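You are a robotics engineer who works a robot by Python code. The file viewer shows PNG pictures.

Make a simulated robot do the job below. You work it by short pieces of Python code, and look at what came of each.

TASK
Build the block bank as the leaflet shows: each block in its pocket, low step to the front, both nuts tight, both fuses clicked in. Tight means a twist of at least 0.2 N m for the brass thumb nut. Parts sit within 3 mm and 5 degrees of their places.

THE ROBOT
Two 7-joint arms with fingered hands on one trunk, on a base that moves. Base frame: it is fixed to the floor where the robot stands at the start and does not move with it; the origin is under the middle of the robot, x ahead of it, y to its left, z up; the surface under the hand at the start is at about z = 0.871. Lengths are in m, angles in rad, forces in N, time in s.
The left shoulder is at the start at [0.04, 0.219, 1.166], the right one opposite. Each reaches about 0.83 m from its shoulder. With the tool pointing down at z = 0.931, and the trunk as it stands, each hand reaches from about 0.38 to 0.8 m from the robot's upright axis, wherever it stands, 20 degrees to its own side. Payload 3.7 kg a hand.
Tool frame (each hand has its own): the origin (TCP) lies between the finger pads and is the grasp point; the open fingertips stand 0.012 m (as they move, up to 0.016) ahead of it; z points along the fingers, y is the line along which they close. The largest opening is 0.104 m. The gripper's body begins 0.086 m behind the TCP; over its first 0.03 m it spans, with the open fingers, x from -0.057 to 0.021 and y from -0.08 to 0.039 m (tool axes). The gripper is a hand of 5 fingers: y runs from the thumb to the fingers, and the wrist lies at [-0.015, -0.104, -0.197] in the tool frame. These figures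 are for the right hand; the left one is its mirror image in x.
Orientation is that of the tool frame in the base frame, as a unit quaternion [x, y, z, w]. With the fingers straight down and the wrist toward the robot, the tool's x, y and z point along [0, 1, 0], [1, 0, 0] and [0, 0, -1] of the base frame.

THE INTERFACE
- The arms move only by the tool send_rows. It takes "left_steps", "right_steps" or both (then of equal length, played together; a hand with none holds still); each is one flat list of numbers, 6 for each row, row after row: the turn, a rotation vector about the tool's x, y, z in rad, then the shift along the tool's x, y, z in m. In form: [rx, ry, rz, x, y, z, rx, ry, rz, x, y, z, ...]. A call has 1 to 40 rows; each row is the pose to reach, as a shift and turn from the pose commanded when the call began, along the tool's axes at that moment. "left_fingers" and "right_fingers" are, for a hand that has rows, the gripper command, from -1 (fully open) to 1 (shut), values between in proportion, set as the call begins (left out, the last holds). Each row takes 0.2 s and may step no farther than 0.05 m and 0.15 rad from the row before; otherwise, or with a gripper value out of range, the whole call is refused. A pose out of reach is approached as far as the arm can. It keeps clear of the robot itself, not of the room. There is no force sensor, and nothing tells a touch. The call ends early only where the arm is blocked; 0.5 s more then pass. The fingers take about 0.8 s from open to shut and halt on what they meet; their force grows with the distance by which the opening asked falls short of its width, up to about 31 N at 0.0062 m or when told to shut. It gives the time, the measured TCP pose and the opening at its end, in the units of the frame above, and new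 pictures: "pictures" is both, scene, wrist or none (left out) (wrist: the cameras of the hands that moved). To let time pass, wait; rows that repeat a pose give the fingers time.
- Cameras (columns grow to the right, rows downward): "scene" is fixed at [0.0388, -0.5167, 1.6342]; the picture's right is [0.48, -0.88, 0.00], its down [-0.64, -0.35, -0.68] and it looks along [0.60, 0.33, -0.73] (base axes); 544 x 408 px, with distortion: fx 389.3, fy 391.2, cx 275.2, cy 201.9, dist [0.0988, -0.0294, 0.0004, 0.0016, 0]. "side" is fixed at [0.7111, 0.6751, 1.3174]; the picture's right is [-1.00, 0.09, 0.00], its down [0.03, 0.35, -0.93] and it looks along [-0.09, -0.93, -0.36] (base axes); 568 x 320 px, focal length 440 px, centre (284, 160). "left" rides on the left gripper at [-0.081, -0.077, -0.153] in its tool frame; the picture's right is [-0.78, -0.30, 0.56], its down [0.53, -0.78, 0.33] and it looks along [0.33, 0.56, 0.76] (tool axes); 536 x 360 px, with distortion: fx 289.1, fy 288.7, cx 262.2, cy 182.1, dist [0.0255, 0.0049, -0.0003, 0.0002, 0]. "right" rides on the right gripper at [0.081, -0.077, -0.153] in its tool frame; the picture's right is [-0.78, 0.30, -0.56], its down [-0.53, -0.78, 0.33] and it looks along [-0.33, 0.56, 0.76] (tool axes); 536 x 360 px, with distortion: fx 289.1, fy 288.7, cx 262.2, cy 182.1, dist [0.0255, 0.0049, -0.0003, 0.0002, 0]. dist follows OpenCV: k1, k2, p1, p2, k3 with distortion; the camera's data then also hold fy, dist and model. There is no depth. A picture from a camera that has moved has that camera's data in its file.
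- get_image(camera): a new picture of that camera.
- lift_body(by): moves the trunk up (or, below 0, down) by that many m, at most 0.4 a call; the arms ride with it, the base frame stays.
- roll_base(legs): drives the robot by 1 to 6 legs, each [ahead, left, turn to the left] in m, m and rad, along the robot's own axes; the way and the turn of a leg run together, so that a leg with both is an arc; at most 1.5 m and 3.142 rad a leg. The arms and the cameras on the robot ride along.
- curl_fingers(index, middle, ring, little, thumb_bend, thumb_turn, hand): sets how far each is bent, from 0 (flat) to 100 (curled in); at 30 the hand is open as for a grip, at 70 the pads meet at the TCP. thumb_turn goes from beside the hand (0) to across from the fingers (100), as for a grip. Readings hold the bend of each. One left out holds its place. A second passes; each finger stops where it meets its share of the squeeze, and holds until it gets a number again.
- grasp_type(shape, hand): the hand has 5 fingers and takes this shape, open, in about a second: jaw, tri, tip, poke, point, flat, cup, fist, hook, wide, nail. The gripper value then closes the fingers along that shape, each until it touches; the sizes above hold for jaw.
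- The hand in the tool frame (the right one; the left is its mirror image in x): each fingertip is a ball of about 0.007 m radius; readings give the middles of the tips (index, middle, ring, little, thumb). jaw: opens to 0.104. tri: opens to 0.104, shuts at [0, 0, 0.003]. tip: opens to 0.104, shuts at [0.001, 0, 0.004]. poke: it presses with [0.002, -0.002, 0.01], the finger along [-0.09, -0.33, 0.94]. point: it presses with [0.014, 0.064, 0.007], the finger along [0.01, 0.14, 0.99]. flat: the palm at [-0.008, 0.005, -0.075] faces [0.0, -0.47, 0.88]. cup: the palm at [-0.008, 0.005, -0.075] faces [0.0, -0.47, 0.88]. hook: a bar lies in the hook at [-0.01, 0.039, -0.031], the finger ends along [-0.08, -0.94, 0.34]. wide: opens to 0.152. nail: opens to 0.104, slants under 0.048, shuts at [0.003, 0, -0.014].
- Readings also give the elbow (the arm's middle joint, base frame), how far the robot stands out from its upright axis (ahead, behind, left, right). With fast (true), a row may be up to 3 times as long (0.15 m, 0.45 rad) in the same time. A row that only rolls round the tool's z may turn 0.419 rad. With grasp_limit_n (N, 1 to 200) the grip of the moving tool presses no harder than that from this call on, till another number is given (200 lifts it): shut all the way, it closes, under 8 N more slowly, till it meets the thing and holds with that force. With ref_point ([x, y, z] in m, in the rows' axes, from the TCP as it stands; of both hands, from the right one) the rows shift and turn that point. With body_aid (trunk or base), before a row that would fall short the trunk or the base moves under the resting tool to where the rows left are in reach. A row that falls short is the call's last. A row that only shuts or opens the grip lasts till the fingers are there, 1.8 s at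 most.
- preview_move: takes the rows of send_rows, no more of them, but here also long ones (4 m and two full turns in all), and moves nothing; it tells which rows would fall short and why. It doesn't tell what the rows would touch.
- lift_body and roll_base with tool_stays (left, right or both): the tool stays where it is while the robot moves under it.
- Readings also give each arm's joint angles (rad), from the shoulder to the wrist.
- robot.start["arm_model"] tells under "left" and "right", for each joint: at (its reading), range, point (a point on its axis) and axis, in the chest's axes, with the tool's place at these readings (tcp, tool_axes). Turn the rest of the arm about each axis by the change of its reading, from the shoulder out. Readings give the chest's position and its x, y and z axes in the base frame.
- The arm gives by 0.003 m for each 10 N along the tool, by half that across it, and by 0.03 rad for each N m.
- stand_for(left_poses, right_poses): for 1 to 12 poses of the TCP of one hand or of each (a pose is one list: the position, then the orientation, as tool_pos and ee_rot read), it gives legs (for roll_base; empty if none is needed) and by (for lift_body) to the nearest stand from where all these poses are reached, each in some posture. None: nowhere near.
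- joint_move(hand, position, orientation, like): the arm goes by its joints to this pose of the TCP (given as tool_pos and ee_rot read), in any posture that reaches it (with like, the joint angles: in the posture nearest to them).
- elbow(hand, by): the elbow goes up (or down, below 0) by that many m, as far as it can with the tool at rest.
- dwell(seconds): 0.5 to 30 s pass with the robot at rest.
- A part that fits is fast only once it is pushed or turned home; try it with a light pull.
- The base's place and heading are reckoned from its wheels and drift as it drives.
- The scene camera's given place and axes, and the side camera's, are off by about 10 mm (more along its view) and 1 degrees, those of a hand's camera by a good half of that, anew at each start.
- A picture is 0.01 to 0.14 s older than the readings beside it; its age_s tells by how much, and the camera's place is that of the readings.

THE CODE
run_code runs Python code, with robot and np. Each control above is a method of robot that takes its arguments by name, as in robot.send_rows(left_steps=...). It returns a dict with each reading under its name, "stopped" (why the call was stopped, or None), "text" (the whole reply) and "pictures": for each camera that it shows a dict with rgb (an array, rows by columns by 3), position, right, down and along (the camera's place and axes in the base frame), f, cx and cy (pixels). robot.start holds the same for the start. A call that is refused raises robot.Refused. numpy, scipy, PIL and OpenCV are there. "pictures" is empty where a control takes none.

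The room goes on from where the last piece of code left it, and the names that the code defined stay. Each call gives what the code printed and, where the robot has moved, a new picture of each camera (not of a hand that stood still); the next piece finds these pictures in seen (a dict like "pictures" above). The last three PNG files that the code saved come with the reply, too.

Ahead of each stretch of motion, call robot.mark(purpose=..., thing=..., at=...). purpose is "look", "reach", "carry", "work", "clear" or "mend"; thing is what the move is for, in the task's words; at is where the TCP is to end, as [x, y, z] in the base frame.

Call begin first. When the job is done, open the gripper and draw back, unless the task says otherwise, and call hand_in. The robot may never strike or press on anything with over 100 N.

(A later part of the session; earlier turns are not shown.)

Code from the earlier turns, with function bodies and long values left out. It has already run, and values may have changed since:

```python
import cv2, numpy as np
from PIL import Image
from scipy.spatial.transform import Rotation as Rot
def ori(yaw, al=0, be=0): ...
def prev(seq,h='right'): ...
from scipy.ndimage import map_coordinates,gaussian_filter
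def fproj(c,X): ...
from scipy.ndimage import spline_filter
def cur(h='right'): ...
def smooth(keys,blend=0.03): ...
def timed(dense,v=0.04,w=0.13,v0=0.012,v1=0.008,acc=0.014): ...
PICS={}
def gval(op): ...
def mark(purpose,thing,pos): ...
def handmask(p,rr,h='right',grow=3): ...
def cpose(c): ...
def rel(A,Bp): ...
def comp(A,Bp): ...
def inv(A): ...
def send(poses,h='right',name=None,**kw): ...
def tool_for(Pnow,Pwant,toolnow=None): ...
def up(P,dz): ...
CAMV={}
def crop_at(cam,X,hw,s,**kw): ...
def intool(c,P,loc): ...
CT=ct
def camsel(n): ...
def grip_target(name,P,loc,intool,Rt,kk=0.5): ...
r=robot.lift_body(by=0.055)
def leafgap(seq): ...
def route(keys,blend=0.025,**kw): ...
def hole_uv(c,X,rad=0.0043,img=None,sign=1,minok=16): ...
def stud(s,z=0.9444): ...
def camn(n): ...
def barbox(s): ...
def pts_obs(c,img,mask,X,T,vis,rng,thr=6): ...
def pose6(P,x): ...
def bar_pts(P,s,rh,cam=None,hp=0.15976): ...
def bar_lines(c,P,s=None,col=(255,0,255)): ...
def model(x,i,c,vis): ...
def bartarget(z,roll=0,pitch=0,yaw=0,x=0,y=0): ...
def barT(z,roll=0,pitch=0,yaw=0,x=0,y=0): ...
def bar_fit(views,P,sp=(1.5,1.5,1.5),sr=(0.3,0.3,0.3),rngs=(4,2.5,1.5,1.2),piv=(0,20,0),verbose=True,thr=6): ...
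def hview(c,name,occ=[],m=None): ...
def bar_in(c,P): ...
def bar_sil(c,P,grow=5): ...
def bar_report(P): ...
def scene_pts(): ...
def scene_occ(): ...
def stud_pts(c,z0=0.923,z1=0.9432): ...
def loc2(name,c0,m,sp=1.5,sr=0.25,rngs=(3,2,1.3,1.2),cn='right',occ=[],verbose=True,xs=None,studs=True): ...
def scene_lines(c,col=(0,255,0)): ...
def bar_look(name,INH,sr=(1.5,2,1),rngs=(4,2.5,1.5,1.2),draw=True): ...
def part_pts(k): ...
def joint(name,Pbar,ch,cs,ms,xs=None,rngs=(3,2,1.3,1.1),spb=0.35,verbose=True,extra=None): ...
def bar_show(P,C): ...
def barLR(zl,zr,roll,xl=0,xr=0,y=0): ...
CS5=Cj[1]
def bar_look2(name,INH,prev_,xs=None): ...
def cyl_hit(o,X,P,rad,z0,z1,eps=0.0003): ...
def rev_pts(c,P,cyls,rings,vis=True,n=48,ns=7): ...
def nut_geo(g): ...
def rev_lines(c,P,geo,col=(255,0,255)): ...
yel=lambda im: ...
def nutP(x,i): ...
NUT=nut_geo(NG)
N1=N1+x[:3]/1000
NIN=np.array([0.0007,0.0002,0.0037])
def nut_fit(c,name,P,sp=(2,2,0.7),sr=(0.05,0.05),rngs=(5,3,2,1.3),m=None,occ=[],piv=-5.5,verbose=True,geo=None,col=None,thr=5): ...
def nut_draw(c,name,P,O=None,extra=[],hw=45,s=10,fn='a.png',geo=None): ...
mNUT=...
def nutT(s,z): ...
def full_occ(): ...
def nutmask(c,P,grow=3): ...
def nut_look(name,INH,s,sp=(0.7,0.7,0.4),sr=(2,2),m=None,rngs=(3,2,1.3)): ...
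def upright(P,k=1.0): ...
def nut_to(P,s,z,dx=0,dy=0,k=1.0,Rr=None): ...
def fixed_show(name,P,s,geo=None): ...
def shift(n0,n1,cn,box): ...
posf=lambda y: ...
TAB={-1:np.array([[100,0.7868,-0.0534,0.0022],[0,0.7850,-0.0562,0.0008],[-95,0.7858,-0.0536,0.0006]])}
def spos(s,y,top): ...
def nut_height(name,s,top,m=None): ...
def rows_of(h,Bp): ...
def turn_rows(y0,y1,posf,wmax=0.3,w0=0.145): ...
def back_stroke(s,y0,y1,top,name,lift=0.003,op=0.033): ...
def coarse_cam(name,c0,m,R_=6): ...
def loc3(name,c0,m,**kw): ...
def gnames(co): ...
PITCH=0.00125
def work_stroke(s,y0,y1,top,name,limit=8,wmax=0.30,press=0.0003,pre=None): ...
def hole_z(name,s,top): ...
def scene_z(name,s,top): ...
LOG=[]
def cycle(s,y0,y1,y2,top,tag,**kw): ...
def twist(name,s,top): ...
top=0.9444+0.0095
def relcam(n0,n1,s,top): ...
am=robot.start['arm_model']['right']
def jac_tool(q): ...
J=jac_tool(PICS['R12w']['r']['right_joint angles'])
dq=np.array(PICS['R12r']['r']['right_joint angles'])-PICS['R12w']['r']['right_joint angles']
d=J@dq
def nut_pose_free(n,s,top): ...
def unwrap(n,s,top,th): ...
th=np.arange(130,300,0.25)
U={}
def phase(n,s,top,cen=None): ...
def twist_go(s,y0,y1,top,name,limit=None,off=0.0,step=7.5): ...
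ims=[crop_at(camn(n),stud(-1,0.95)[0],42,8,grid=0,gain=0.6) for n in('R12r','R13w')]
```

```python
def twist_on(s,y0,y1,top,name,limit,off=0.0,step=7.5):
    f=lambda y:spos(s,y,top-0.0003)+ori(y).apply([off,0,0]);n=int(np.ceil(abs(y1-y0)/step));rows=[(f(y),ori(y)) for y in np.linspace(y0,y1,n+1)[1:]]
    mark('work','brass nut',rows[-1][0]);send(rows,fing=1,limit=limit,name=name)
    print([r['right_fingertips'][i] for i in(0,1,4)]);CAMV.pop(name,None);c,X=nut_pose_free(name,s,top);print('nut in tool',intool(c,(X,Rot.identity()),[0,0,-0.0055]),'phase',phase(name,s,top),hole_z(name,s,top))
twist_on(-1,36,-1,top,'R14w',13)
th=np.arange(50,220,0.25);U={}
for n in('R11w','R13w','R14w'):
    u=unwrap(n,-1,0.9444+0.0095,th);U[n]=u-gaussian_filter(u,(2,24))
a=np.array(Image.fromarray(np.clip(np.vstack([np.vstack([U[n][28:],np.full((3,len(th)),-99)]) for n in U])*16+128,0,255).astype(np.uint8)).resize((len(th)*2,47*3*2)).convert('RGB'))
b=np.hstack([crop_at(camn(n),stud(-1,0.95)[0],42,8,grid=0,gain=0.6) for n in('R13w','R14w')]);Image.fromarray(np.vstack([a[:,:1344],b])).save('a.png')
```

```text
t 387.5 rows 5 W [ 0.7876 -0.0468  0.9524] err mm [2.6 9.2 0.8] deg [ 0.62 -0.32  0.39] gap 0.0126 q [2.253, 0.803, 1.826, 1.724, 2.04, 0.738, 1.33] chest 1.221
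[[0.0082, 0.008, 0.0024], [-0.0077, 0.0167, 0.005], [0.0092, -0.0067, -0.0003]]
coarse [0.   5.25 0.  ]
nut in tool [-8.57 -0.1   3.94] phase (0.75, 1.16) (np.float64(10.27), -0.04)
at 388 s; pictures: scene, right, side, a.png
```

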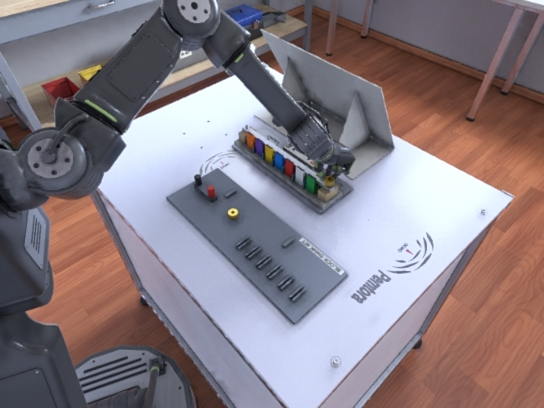

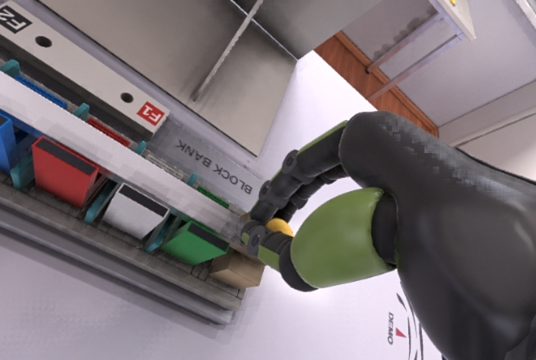

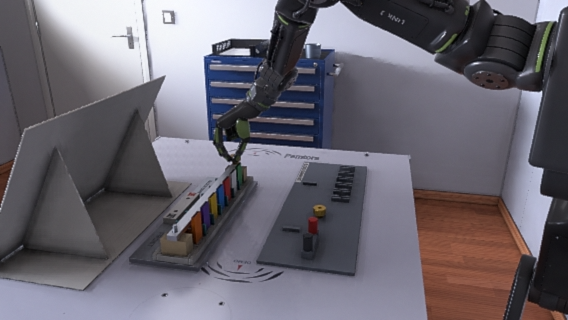

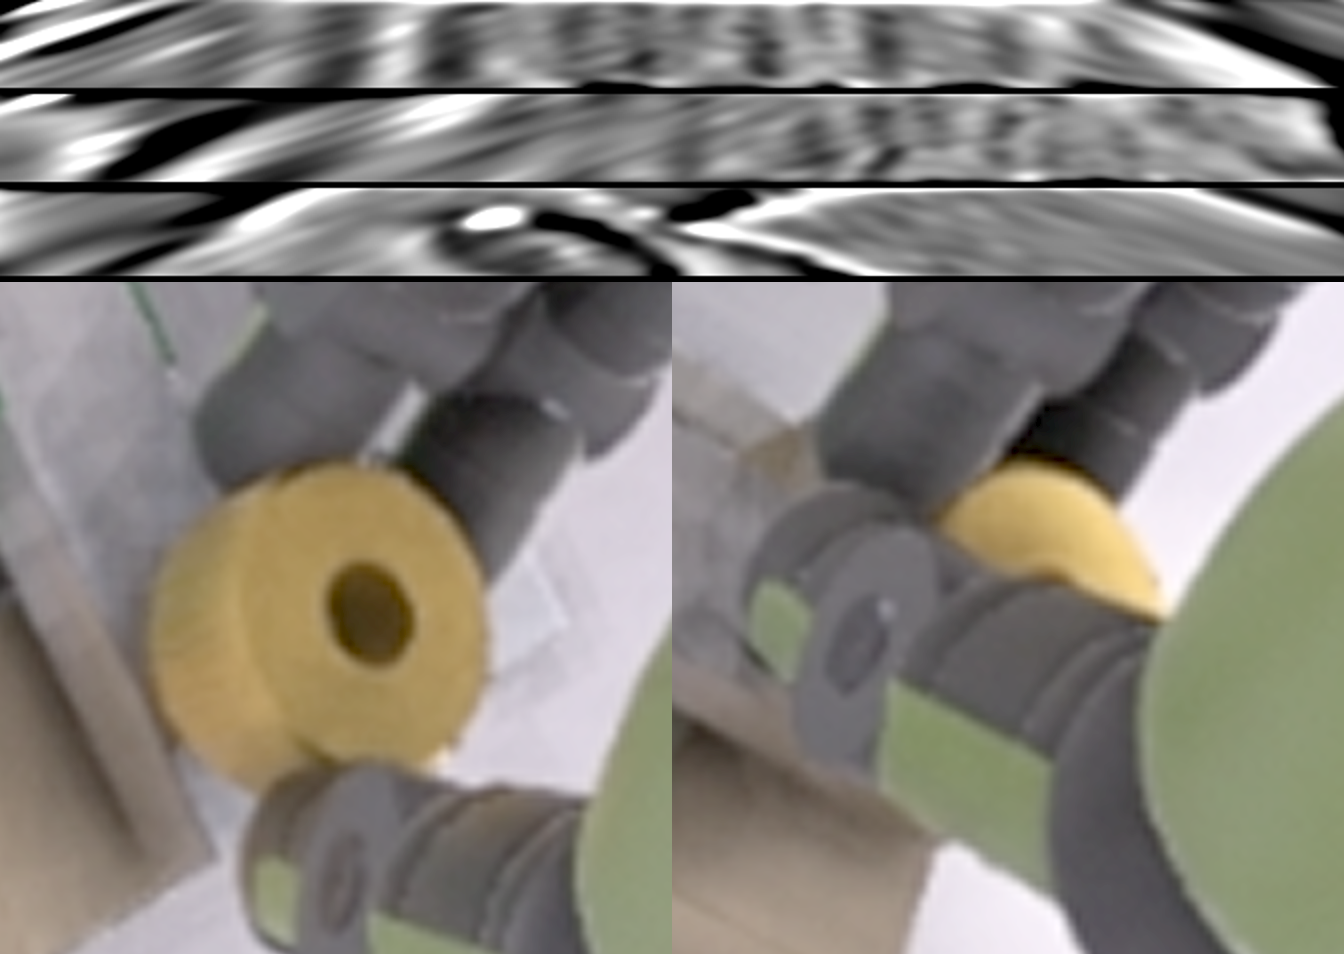

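```python
mark('clear','brass nut',cur()[0]+[0,0,0.04])
send([cur()],fing=gval(0.036),limit=8,name='R14r')
CAMV.pop('R14r',None);c,X=nut_pose_free('R14r',-1,top);print('nut in tool',intool(c,(X,Rot.identity()),[0,0,-0.0055]),'phase',phase('R14r',-1,top),hole_z('R14r',-1,top),hole_z('R11w',-1,top))
U={}
for n in('R11w','R13w','R14r'):
    u=unwrap(n,-1,0.9444+0.0095,th);U[n]=u-gaussian_filter(u,(2,24))
a=np.array(Image.fromarray(np.clip(np.vstack([np.vstack([U[n][28:],np.full((3,len(th)),-99)]) for n in U])*16+128,0,255).astype(np.uint8)).resize((len(th)*2,47*3*2)).convert('RGB'))
b=np.hstack([crop_at(camn('R14r'),stud(-1,0.95)[0],42,8,grid=0,gain=0.6),crop_at(dict(CS5,rgb=PICS['R14r']['side']['rgb']),stud(-1,0.94)[0],21,16,grid=0,gain=0.7)]);Image.fromarray(np.vstack([a[:,:1344],b])).save('a.png')
print(shift('n2a','R14r','side',(126,215,215,274)),shift('n2a','R14r','side',(240,174,262,200)),shift('n2a','R14w','side',(240,174,262,200)))
```

```text
t 389.0 rows 1 W [ 0.7841 -0.0568  0.9524] err mm [-0.9 -0.8  0.8] deg [-0.16 -0.02 -0.18] gap 0.0364 q [2.25, 0.805, 1.817, 1.724, 2.035, 0.73, 1.332] chest 1.2196
coarse [-0.75  0.75 -2.  ]
nut in tool [1.03 2.   3.64] phase (2.62, 1.08) (np.float64(9.75), 0.11) (np.float64(9.26), 0.27)
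(array([-0.02, -0.03], dtype=float32), 0.996) (array([0.04, 0.19], dtype=float32), 0.983) (array([0.07, 0.3 ], dtype=float32), 0.974)
at 389 s; pictures: scene, right, side, a.png
```

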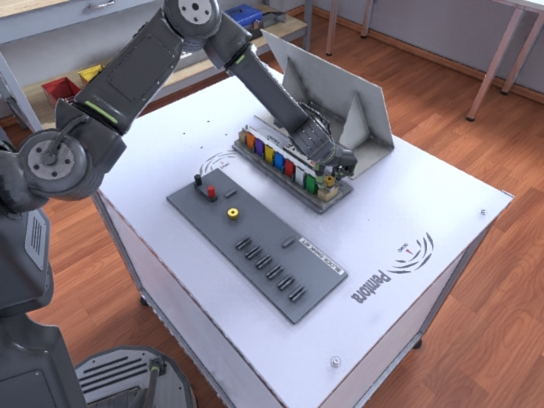

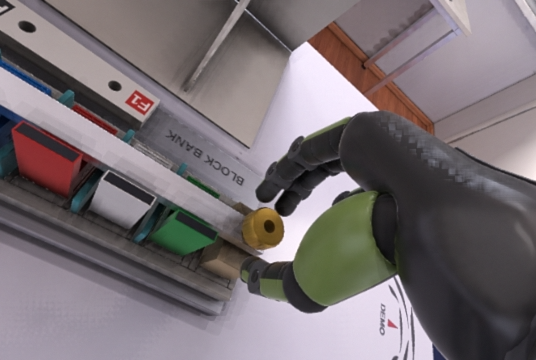

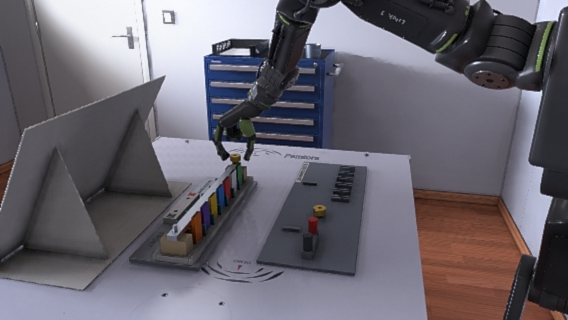

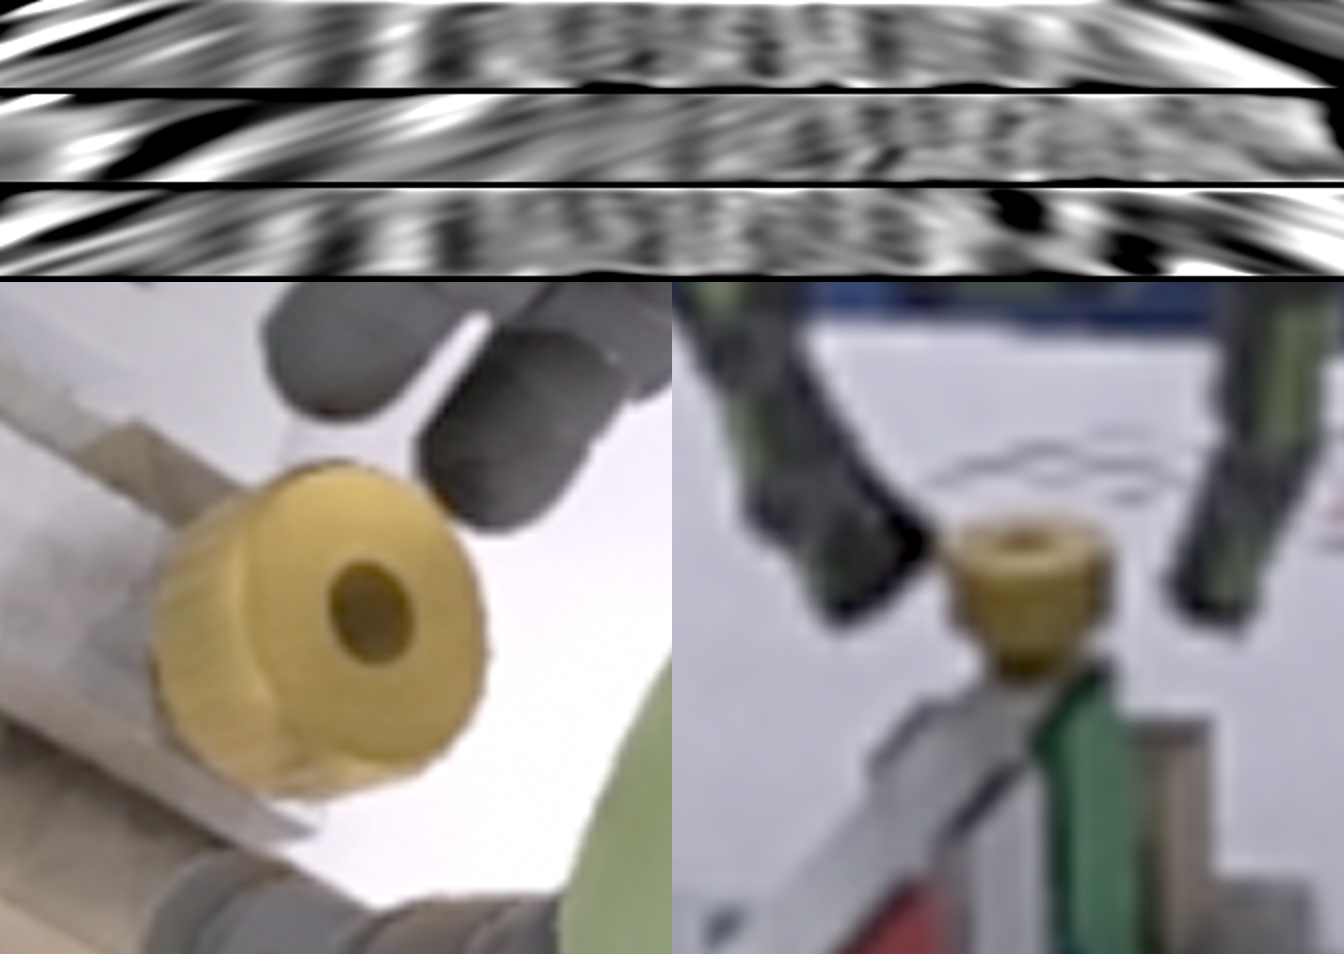

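```python
XO=[(stud(-1,0.9541)[0],Rot.identity(),[-0.012,-0.012,-0.022],[0.012,0.012,0])]
p0,R0=cur();SL=stud(1,0.957)[0]
for y0,y1 in[(112,-90),(105,-90),(100,-90),(110,-80),(110,-70)]:
    Rg=ori(y0);G=(N1+[0,0,-0.0058]-Rg.apply(NIN),Rg)
    pre=[(p0+[0,0,0.03],R0),(np.array([0.68,0.0,0.985]),ori(y0/2)),up(G,0.04),G,up(G,0.07),(SL+[0,0,0.02],Rg),(SL,Rg)]
    rows=pre+[(SL,ori(y)) for y in np.linspace(y0,y1,9)[1:]]+[(SL,ori(y)) for y in np.linspace(y1,y0,9)[1:]]
    print(y0,y1,prev(rows).split('\n')[0][:230],leafgap(rows))
```

```text
112 -90 right hand would fall short: row 15, 16 (row 15: joint 3, 5 at its end (1 is at the shoulder); short by 0.001 m and 0.436 rad; another posture of the arm reaches the last pose; with body_aid the robot looks for a place from which  0.04
105 -90 right hand would fall short: row 15, 16 (row 15: joint 3, 5 at its end (1 is at the shoulder); short by 0.001 m and 0.419 rad; another posture of the arm reaches the last pose; with body_aid the robot looks for a place from which  0.04
100 -90 right hand would fall short: row 15, 16 (row 15: joint 3, 5 at its end (1 is at the shoulder); short by 0.003 m and 0.419 rad; another posture of the arm reaches the last pose; with body_aid the robot looks for a place from which  0.04
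110 -80 right hand would fall short: row 15, 16 (row 15: joint 3, 5 at its end (1 is at the shoulder); short by 0.002 m and 0.262 rad; another posture of the arm reaches the last pose; with body_aid the robot looks for a place from which  0.056
110 -70 right hand would fall short: row 15 (row 15: joint 3, 5 at its end (1 is at the shoulder); short by 0.003 m and 0.07 rad; another posture of the arm reaches the last pose; with body_aid the robot looks for a place from which the r 0.056
at 389 s; pictures: scene, side
```

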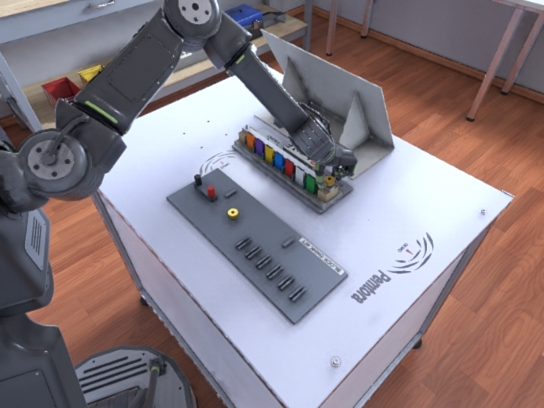

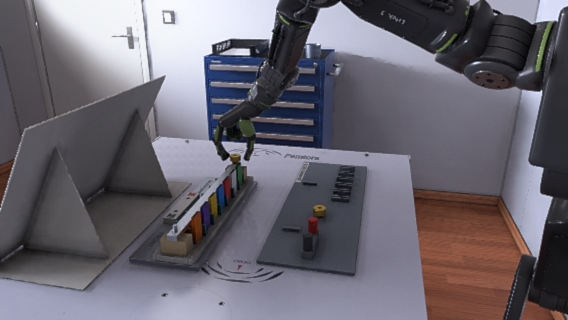

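```python
print(TAB,NIN,N1,NUT,PITCH,XO)
print(LOG)
print(list(PICS.keys()))
print(cur()[0],cur()[1].as_matrix())
```

```text
{-1: array([[100.    ,   0.7868,  -0.0532,   0.002 ],
       [  0.    ,   0.785 ,  -0.056 ,   0.0002],
       [-95.    ,   0.7856,  -0.0538,   0.    ]])} [0.0007 0.0002 0.0037] [0.5688 0.0646 0.8996] ([(np.float64(0.0129), np.float64(-0.012), -0.0004), (np.float64(0.0079), np.float64(-0.02), np.float64(-0.012))], [(np.float64(0.0126), -0.0003), (np.float64(0.0126), np.float64(-0.012)), (np.float64(0.0079), np.float64(-0.02)), (np.float64(0.00405), 0)]) 0.00125 [(array([ 0.7859, -0.0542,  0.9541]), Rotation.from_matrix(array([[1., 0., 0.],
                            [0., 1., 0.],
                            [0., 0., 1.]])), [-0.012, -0.012, -0.022], [0.012, 0.012, 0])]
[('R3', np.float64(13.04), (np.float64(12.99), 1.32), np.float64(13.19)), ('R4', np.float64(12.32), (np.float64(12.27), 1.27), np.float64(11.89)), ('R5', np.float64(11.72), (np.float64(11.79), 1.65), np.float64(11.67)), ('R6', np.float64(11.18), (np.float64(11.17), 1.63), np.float64(10.92)), ('R7', np.float64(10.31), (np.float64(10.57), 0.57), np.float64(9.47)), ('R8', np.float64(9.73), (np.float64(9.9), 0.37), np.float64(9.22)), ('R9', np.float64(9.8), (np.float64(9.87), 1.54), np.float64(9.12)), ('R10', np.float64(9.74), (np.float64(9.91), 0.4), np.float64(9.23))]
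['d1h', 'd1g0', 'd1g1', 'd1s', 'd1a', 'd1b', 'd1c', 'd1d', 'd1e', 'd1f', 'd2g0', 'd2g1', 'd2s', 'd2a', 'd2b', 'd2c', 'd2d', 'd2e', 'd2f', 'd3g0', 'd3g1', 'd3s', 'd3a', 'd3b', 'd3c', 'd3d', 'd3e', 'd3f', 'd3g', 'd4g0', 'd4g1', 'd4s', 'd4a', 'd4b', 'd5g0', 'd5g1', 'd5s', 'd5a', 'd5b', 'd6g0', 'd6g1', 'd6s', 'd6a', 'd6b', 'd6z', 'blue0', 'blue1', 'blue2', 'blue3', 'blue4', 'blue5', 'blue6', 'blued', 'bluer', 'red0', 'red1', 'red2', 'red3', 'red4', 'red5', 'redd', 'redr', 'white0', 'white1', 'white2', 'white3', 'white4', 'white5', 'whited', 'whiter', 'green0', 'green1', 'green2', 'green3', 'green4', 'green5', 'greend', 'greenr', 'yellow1', 'yellow2', 'yellow3', 'yellow4', 'yellow5', 'yellowd', 'yellowr', 'purple1', 'purple2', 'purple3', 'purple4', 'purple5', 'purpled', 'purpler', 'orange1', 'orange2', 'orange3', 'orange4', 'orange5', 'orange6', 'orange7', 'orange8', 'oranged', 'oranger', 'now0', 'e2a', 'e2b', 'e2c', 'e2d', 'e2e', 'e2f', 'e2r', 'e1a', 'e1b', 'e1c', 'e1d', 'e1e', 'e1f', 'e1g', 'e1r', 'bar0', 'b1', 'b2', 'b3', 'b4', 'b4b', 'b5', 'b6', 'b7', 'b8', 'b9', 'n2a', 'n2b', 'n2c', 'n2d', 'n2e', 'n2f', 'n2g', 'n2h', 'n2i', 'n2j', 'n2k', 'R3w', 'R3b', 'R4w', 'R4b', 'R5w', 'R5b', 'R6w', 'R6b', 'R7w', 'R7b', 'R8w', 'R8b', 'R9w', 'R9b', 'R10w', 'R10b', 'R11w', 'R11b', 'R12w', 'R12r', 'R13w', 'R14w', 'R14r']
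[ 0.785  -0.056   0.9516] [[ 0.0175  0.9998  0.    ]
 [ 0.9998 -0.0175  0.    ]
 [ 0.      0.     -1.    ]]
at 389 s; pictures: none, as the robot has not moved
```

```python
for n in ['n2a','n2b','n2c','n2d','n2e','n2f','n2g','n2h','n2i','n2j','n2k']:
    p,R_=PICS[n]['cmd'];y=R_.apply([0,1,0]);print(n,np.round(p,4),'yaw',round(np.degrees(np.arctan2(y[1],y[0])),1),np.round(R_.apply([0,0,1]),3),PICS[n]['r'].get('right_opening'), PICS[n]['r'].get('time'))
ims=[PICS[n]['right']['rgb'] for n in ['n2a','n2b','n2c','n2d']]
Image.fromarray(np.vstack([np.hstack(ims[:2]),np.hstack(ims[2:])])).save('a.png')
Image.fromarray(PICS['R14r']['scene']['rgb']).resize((1088,816),Image.LANCZOS).save('b.png')
Image.fromarray(PICS['R14r']['side']['rgb']).resize((1136,640),Image.LANCZOS).save('c.png')
print([k for k in r.keys()])
```

```text
n2a [0.5091 0.0297 0.9273] yaw 100.0 [ 0.  0. -1.] None None
n2b [0.5086 0.0294 0.8968] yaw 100.0 [ 0.  0. -1.] None None
n2c [ 0.7865 -0.0543  0.9686] yaw 100.0 [ 0.017 -0.015 -1.   ] None None
n2d [ 0.787  -0.0536  0.9631] yaw 100.0 [ 0.059  0.023 -0.998] None None
n2e [ 0.7865 -0.0539  0.957 ] yaw 100.0 [ 0.059  0.023 -0.998] None None
n2f [ 0.7868 -0.0534  0.9543] yaw 100.0 [ 0.  0. -1.] None None
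n2g [ 0.785  -0.0562  0.9543] yaw -0.0 [ 0.  0. -1.] None None
n2h [ 0.7826 -0.0593  0.954 ] yaw -95.0 [ 0.  0. -1.] None None
n2i [ 0.7836 -0.0573  0.9531] yaw 100.0 [ 0.  0. -1.] None None
n2j [ 0.7846 -0.0545  0.9556] yaw -95.0 [ 0.  0. -1.] None None
n2k [ 0.7868 -0.0532  0.9539] yaw 100.0 [ 0.  0. -1.] None None
['stopped', 'text', 't', 'left_tool_pos', 'left_ee_rot', 'left_finger_gap', 'left_shape', 'left_bend', 'left_fingertips', 'left_joint angles', 'left_elbow', 'right_tool_pos', 'right_ee_rot', 'right_finger_gap', 'right_shape', 'right_bend', 'right_fingertips', 'right_joint angles', 'right_elbow', "right joints allow a turn about the tool's z of", 'trunk travel left (down, up)', 'robot x, y, heading', 'stands out', 'chest position', 'chest axes', 'pictures']
at 389 s; pictures: a.png, b.png, c.png
```

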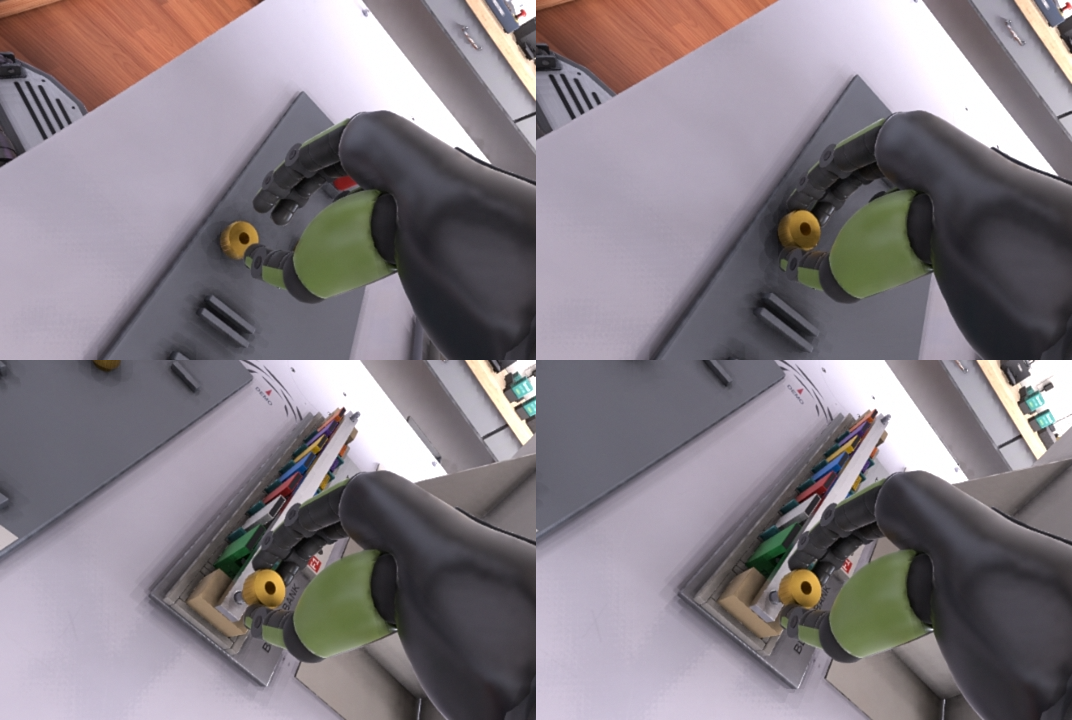

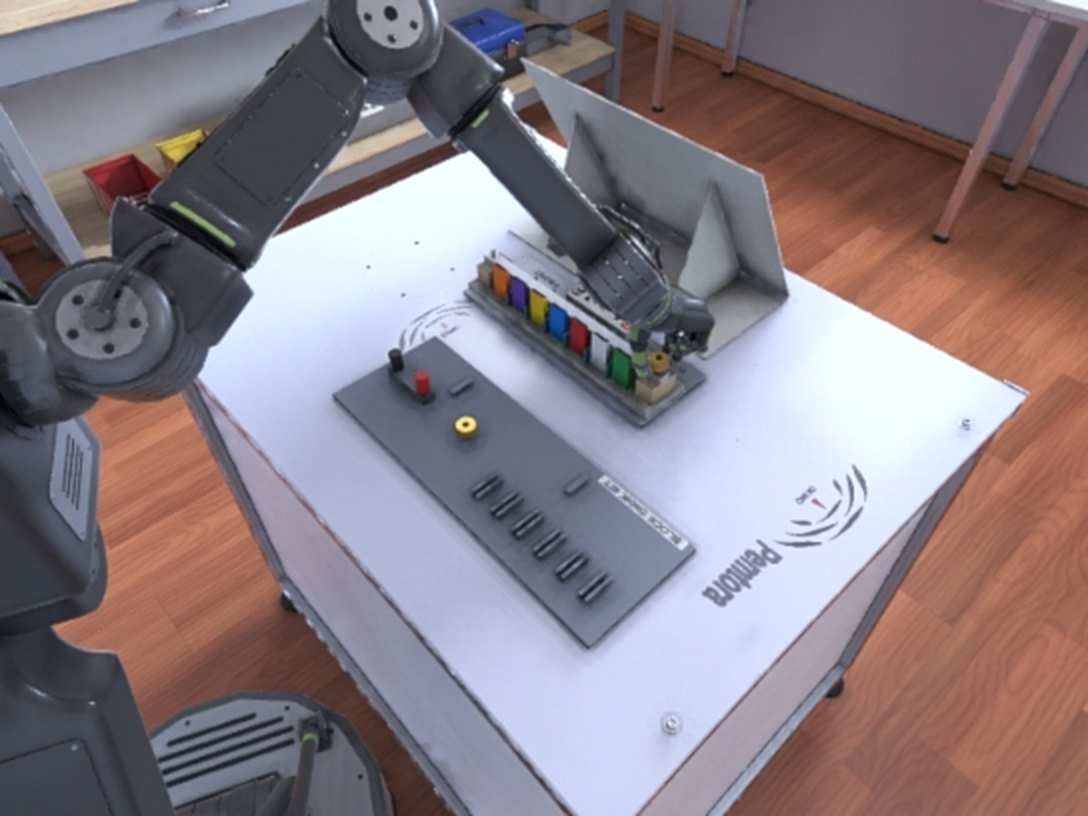

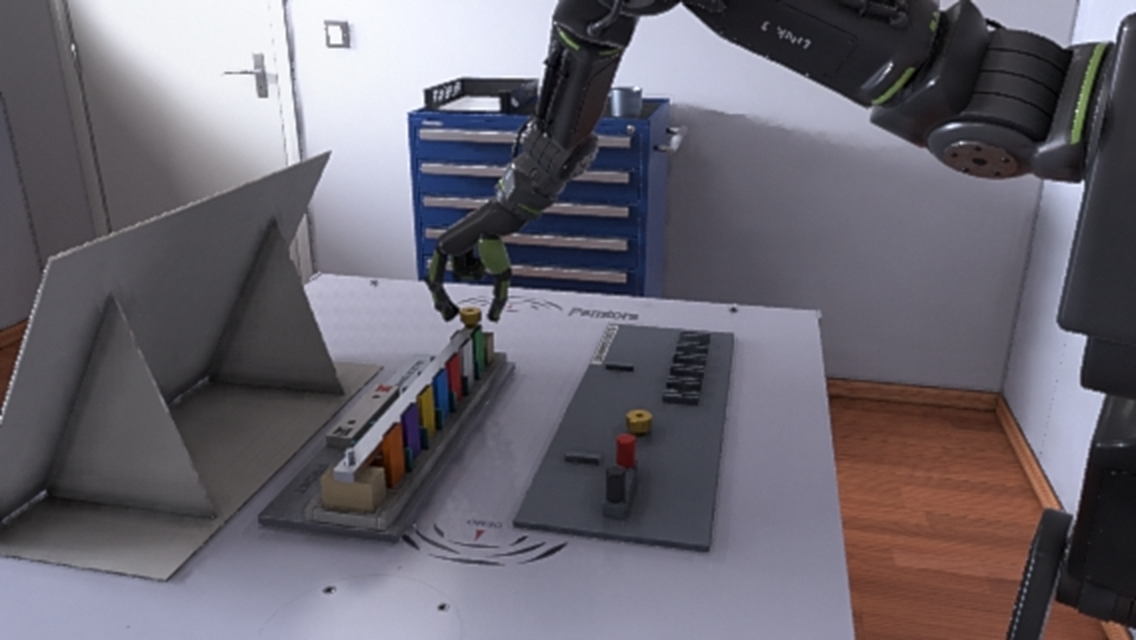

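```python
print(r['right_fingertips'],r['right_shape'],r['right_finger_gap'])
for y0 in (105,112,118):
    Rt=ori(y0);G=(N1+[0,0,-0.0058]-Rt.apply(NIN),Rt)
    k1=up(cur(),0.045);k2=(0.5*(k1[0]+G[0])+[0,0,0.04],ori(y0*0.6))
    seq=route([k1,k2,up(G,0.06),up(G,0.03)])
    S1=(stud(1)[0]+[0,0,0.03],Rt)
    seq2=seq+timed(smooth([up(G,0.03),G,up(G,0.1),up(S1,0.03),S1]),v=0.2,w=0.5,v0=0.2,v1=0.2)
    base=[seq[i] for i in range(1,len(seq),2)]+seq2[len(seq):]
    for y1 in (-55,-62):
        s3=base+[(S1[0]-[0,0,0.02],ori(y)) for y in np.linspace(y0,y1,8)]
        print(y0,y1,len(s3),prev(s3)[:400])
```

```text
[[0.009, 0.0243, 0.0033], [-0.0094, 0.0257, 0.0034], [-0.0258, -0.0074, -0.0546], [-0.037, -0.0079, -0.062], [-0.0004, -0.0259, 0.0034]] tri 0.0364
rows 19 leaflet gap 0.125 every row is in reach
105 -55 20 every row is in reach
right fingertips at the last pose, as now bent (base frame): [[0.826, -0.004, 0.951], [0.809, -0.01, 0.951], [0.784, 0.016, 1.01], [0.772, 0.013, 1.017], [0.802, 0.042, 0.952]]
105 -62 20 every row is in reach
right fingertips at the last pose, as now bent (base frame): [[0.824, -0.006, 0.951], [0.806, -0.009, 0.951], [0.784, 0.019, 1.01], [0.772, 0.018, 1.017], [0.805, 0.043, 0.952]]
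rows 20 leaflet gap 0.125 every row is in reach
112 -55 21 every row is in reach
right fingertips at the last pose, as now bent (base frame): [[0.826, -0.004, 0.951], [0.809, -0.01, 0.951], [0.784, 0.016, 1.01], [0.772, 0.013, 1.017], [0.802, 0.042, 0.952]]
112 -62 21 every row is in reach
right fingertips at the last pose, as now bent (base frame): [[0.824, -0.006, 0.951], [0.806, -0.009, 0.951], [0.784, 0.019, 1.01], [0.772, 0.018, 1.017], [0.805, 0.043, 0.952]]
rows 20 leaflet gap 0.125 every row is in reach
118 -55 21 every row is in reach
right fingertips at the last pose, as now bent (base frame): [[0.826, -0.004, 0.951], [0.809, -0.01, 0.951], [0.784, 0.016, 1.01], [0.772, 0.013, 1.017], [0.802, 0.042, 0.952]]
118 -62 21 every row is in reach
right fingertips at the last pose, as now bent (base frame): [[0.824, -0.006, 0.951], [0.806, -0.009, 0.951], [0.784, 0.019, 1.01], [0.772, 0.018, 1.017], [0.805, 0.043, 0.952]]
at 389 s; pictures: scene, side
```

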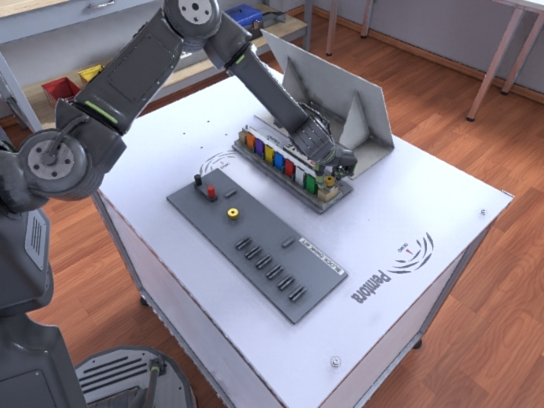

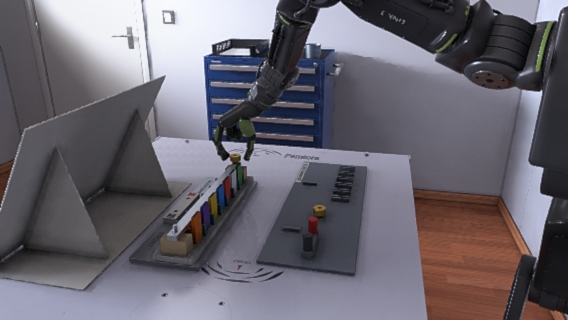

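```python
y0=112;Rt=ori(y0);G=(N1+[0,0,-0.0058]-Rt.apply(NIN),Rt)
k1=up(cur(),0.045);k2=(0.5*(k1[0]+G[0])+[0,0,0.04],ori(y0*0.6))
seq=route([k1,k2,up(G,0.06),up(G,0.03)])
print([round(leafgap([(stud(1)[0]+[0,0,0.008],ori(y))]),3) for y in (112,90,60,30,0,-30,-62)])
mark('reach','brass nut',G[0]);send(seq,name='n1a')
c0=camsel('n1a');P,O=nut_fit(c0,'n1a',(N1,Rot.identity()),sp=(3,3,0.7),sr=(0.05,0.05));CAMV['n1a']=c0
print(P[0],intool(c0,P,[0,0,-0.0058]));nut_draw(c0,'n1a',P,O);PN1=P
```

```text
rows 20 leaflet gap 0.125 every row is in reach
[np.float64(0.052), np.float64(0.09), np.float64(0.117), np.float64(0.124), np.float64(0.131), np.float64(0.138), np.float64(0.094)]
t 393.4 rows 20 W [0.5689 0.0651 0.9298] err mm [-0.7  0.4  2.3] deg [-0.15  0.07  0.02] gap 0.0364 q [2.265, 0.721, 1.929, 1.988, 1.201, 1.278, -0.08] chest 1.2197
gfit n [102] mad [0.3]
d [-1.37  0.88 -0.04 -0.   -0.  ] sd [0.14 0.31 0.53 0.05 0.05]
[0.5674 0.0655 0.8995] [ 1.38  1.24 34.91]
at 393 s; pictures: scene, right, side, a.png
```

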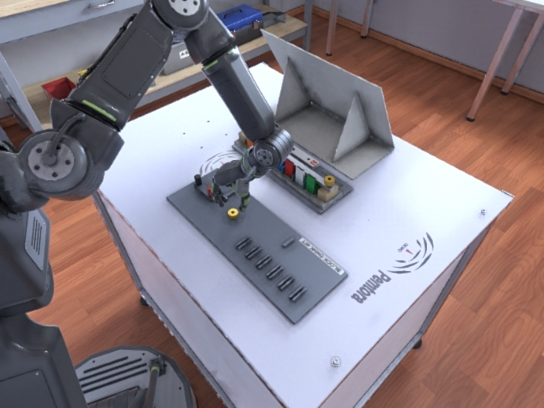

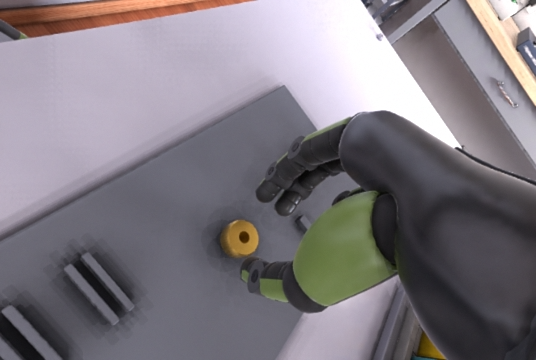

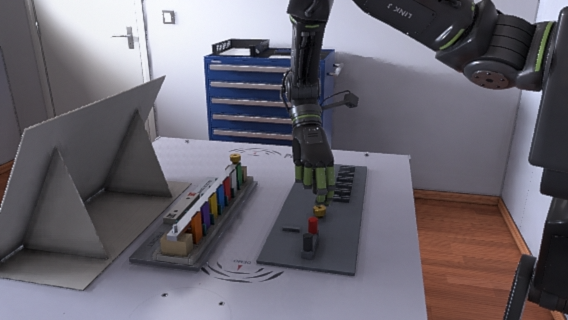

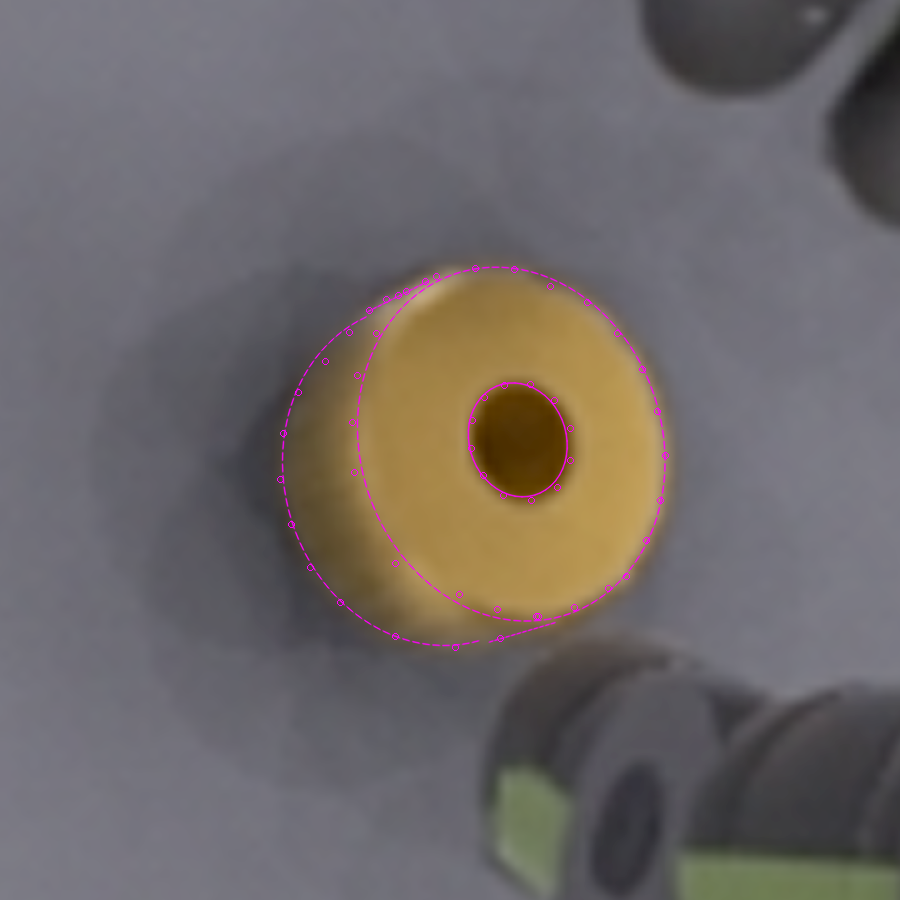

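```python
G=grip_target('n1a',PN1,[0,0,-0.0058],NIN,Rt,kk=0.3);print(G[0])
seq=timed(smooth([cur(),(np.r_[G[0][:2],G[0][2]+0.015],Rt),G]),v=0.012,v0=0.008,v1=0.004)
mark('reach','brass nut',G[0]);send(seq)
send([G],fing=1,limit=8,name='n1b')
c0=camsel('n1b');P,O=nut_fit(c0,'n1b',(PN1[0],Rot.identity()),sp=(2,2,0.7),sr=(1.5,1.5),m=mNUT);CAMV['n1b']=c0
print(P[0],np.degrees(P[1].as_rotvec()),intool(c0,P,[0,0,-0.0058]),r['right_fingertips']);nut_draw(c0,'n1b',P,O);INH=rel(cpose(c0),P)
```

```text
[0.5684 0.0654 0.8966]
t 394.5 rows 4 W [0.5677 0.0655 0.8984] err mm [-0.7  0.1  1.8] deg [-0.15  0.07  0.02] gap 0.0364 q [2.222, 0.796, 2.019, 1.953, 1.232, 1.211, -0.106] chest 1.2197
t 395.6 rows 1 W [0.5673 0.0659 0.8981] err mm [-1.1  0.5  1.5] deg [-0.15  0.07  0.02] gap 0.0193 q [2.222, 0.796, 2.019, 1.953, 1.234, 1.21, -0.106] chest 1.2197
gfit n [89] mad [0.3]
d [ 0.21 -0.93  0.33  0.65 -0.49] sd [0.14 0.36 0.5  0.72 0.81]
[0.5676 0.0645 0.8999] [ 0.6486 -0.4874  0.    ] [ 0.58 -0.94  3.3 ] [[0.0087, 0.0151, 0.0037], [-0.0091, 0.0154, 0.0038], [-0.0251, -0.0068, -0.0582], [-0.037, -0.008, -0.063], [0.0005, -0.0195, 0.0029]]
at 396 s; pictures: scene, right, side, a.png
```

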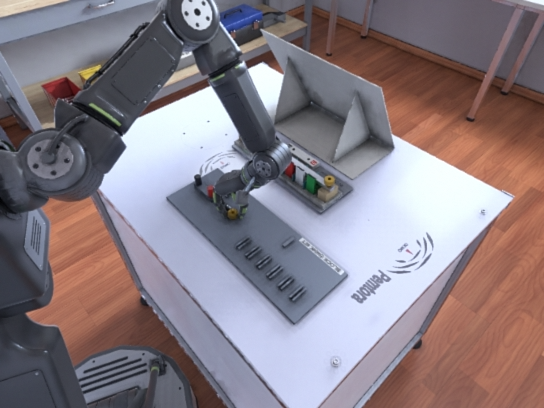

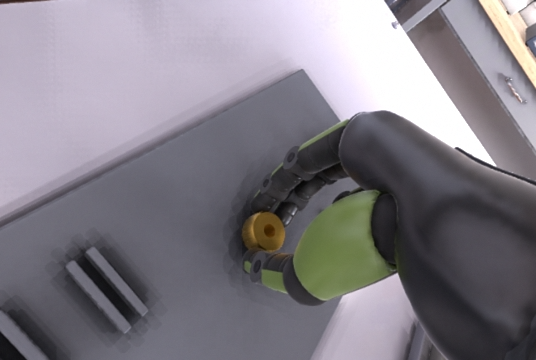

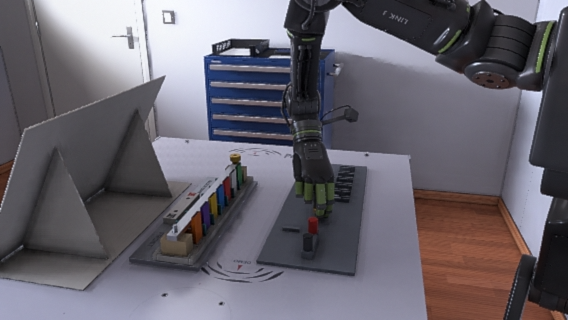

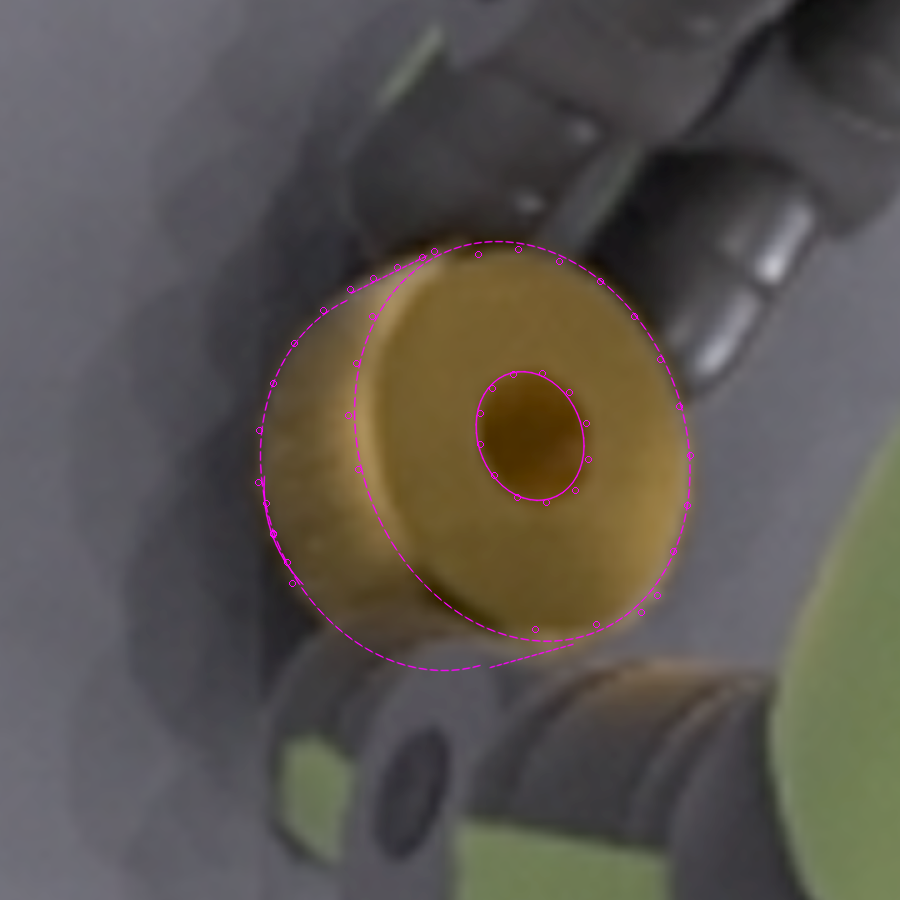

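```python
Pn=(P[0],Rot.identity());INH=rel(cpose(c0),Pn)
T6=tool_for(Pn,nutT(1,6),comp(cpose(c0),inv(CT)));T6=(T6[0],Rt);print(T6[0])
k0=up(cur(),0.06);k1=(np.r_[0.65*cur()[0][:2]+0.35*T6[0][:2],1.0],Rt)
seq=route([k0,k1,up(T6,0.035),T6],v1=0.005)
for s_ in seq:print(np.round(s_[0],3),end=' ')
mark('carry','brass nut',T6[0]);send(seq,name='n1c')
P,I_=nut_look('n1c',INH,1);fixed_show('n1c',P,1)
```

```text
[0.7886 0.2665 0.9679]
rows 13 leaflet gap 0.055 every row is in reach
[0.568 0.065 0.911] [0.569 0.066 0.939] [0.586 0.082 0.967] [0.613 0.106 0.982] [0.639 0.13  0.996] [0.668 0.156 1.   ] [0.696 0.182 1.001] [0.725 0.208 1.002] [0.753 0.234 1.002] [0.776 0.255 1.003] [0.788 0.266 0.99 ] [0.789 0.266 0.975] [0.789 0.266 0.968] t 398.7 rows 13 W [0.7881 0.2681 0.9676] err mm [-0.5  1.7 -0.3] deg [-0.18  0.18  0.02] gap 0.0169 q [1.85, 0.674, 2.236, 0.857, 1.346, 1.513, 0.918] chest 1.2209
gfit n [99] mad [0.27]
d [ 0.01  0.64  0.19 -3.    2.81] sd [0.11 0.23 0.32 0.68 0.7 ]
coarse [ 0.75  0.75 -2.  ]
gfit n [482] mad [0.24]
loc3 corr [ 0.99  0.53 -1.11  0.14 -0.14  0.08] sd [0.16 0.17 0.34] bar [ 0.52  0.01  0.34 -0.08]
nut bottom vs stud top [0.05 1.3  4.96] top [ 1.    2.3  24.91] lean deg [2.7 2.9] in tool [ 0.42 -0.4   3.11] arm err [ 0.73  1.38 -1.26]
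at 399 s; pictures: scene, right, side, a.png, b.png
```

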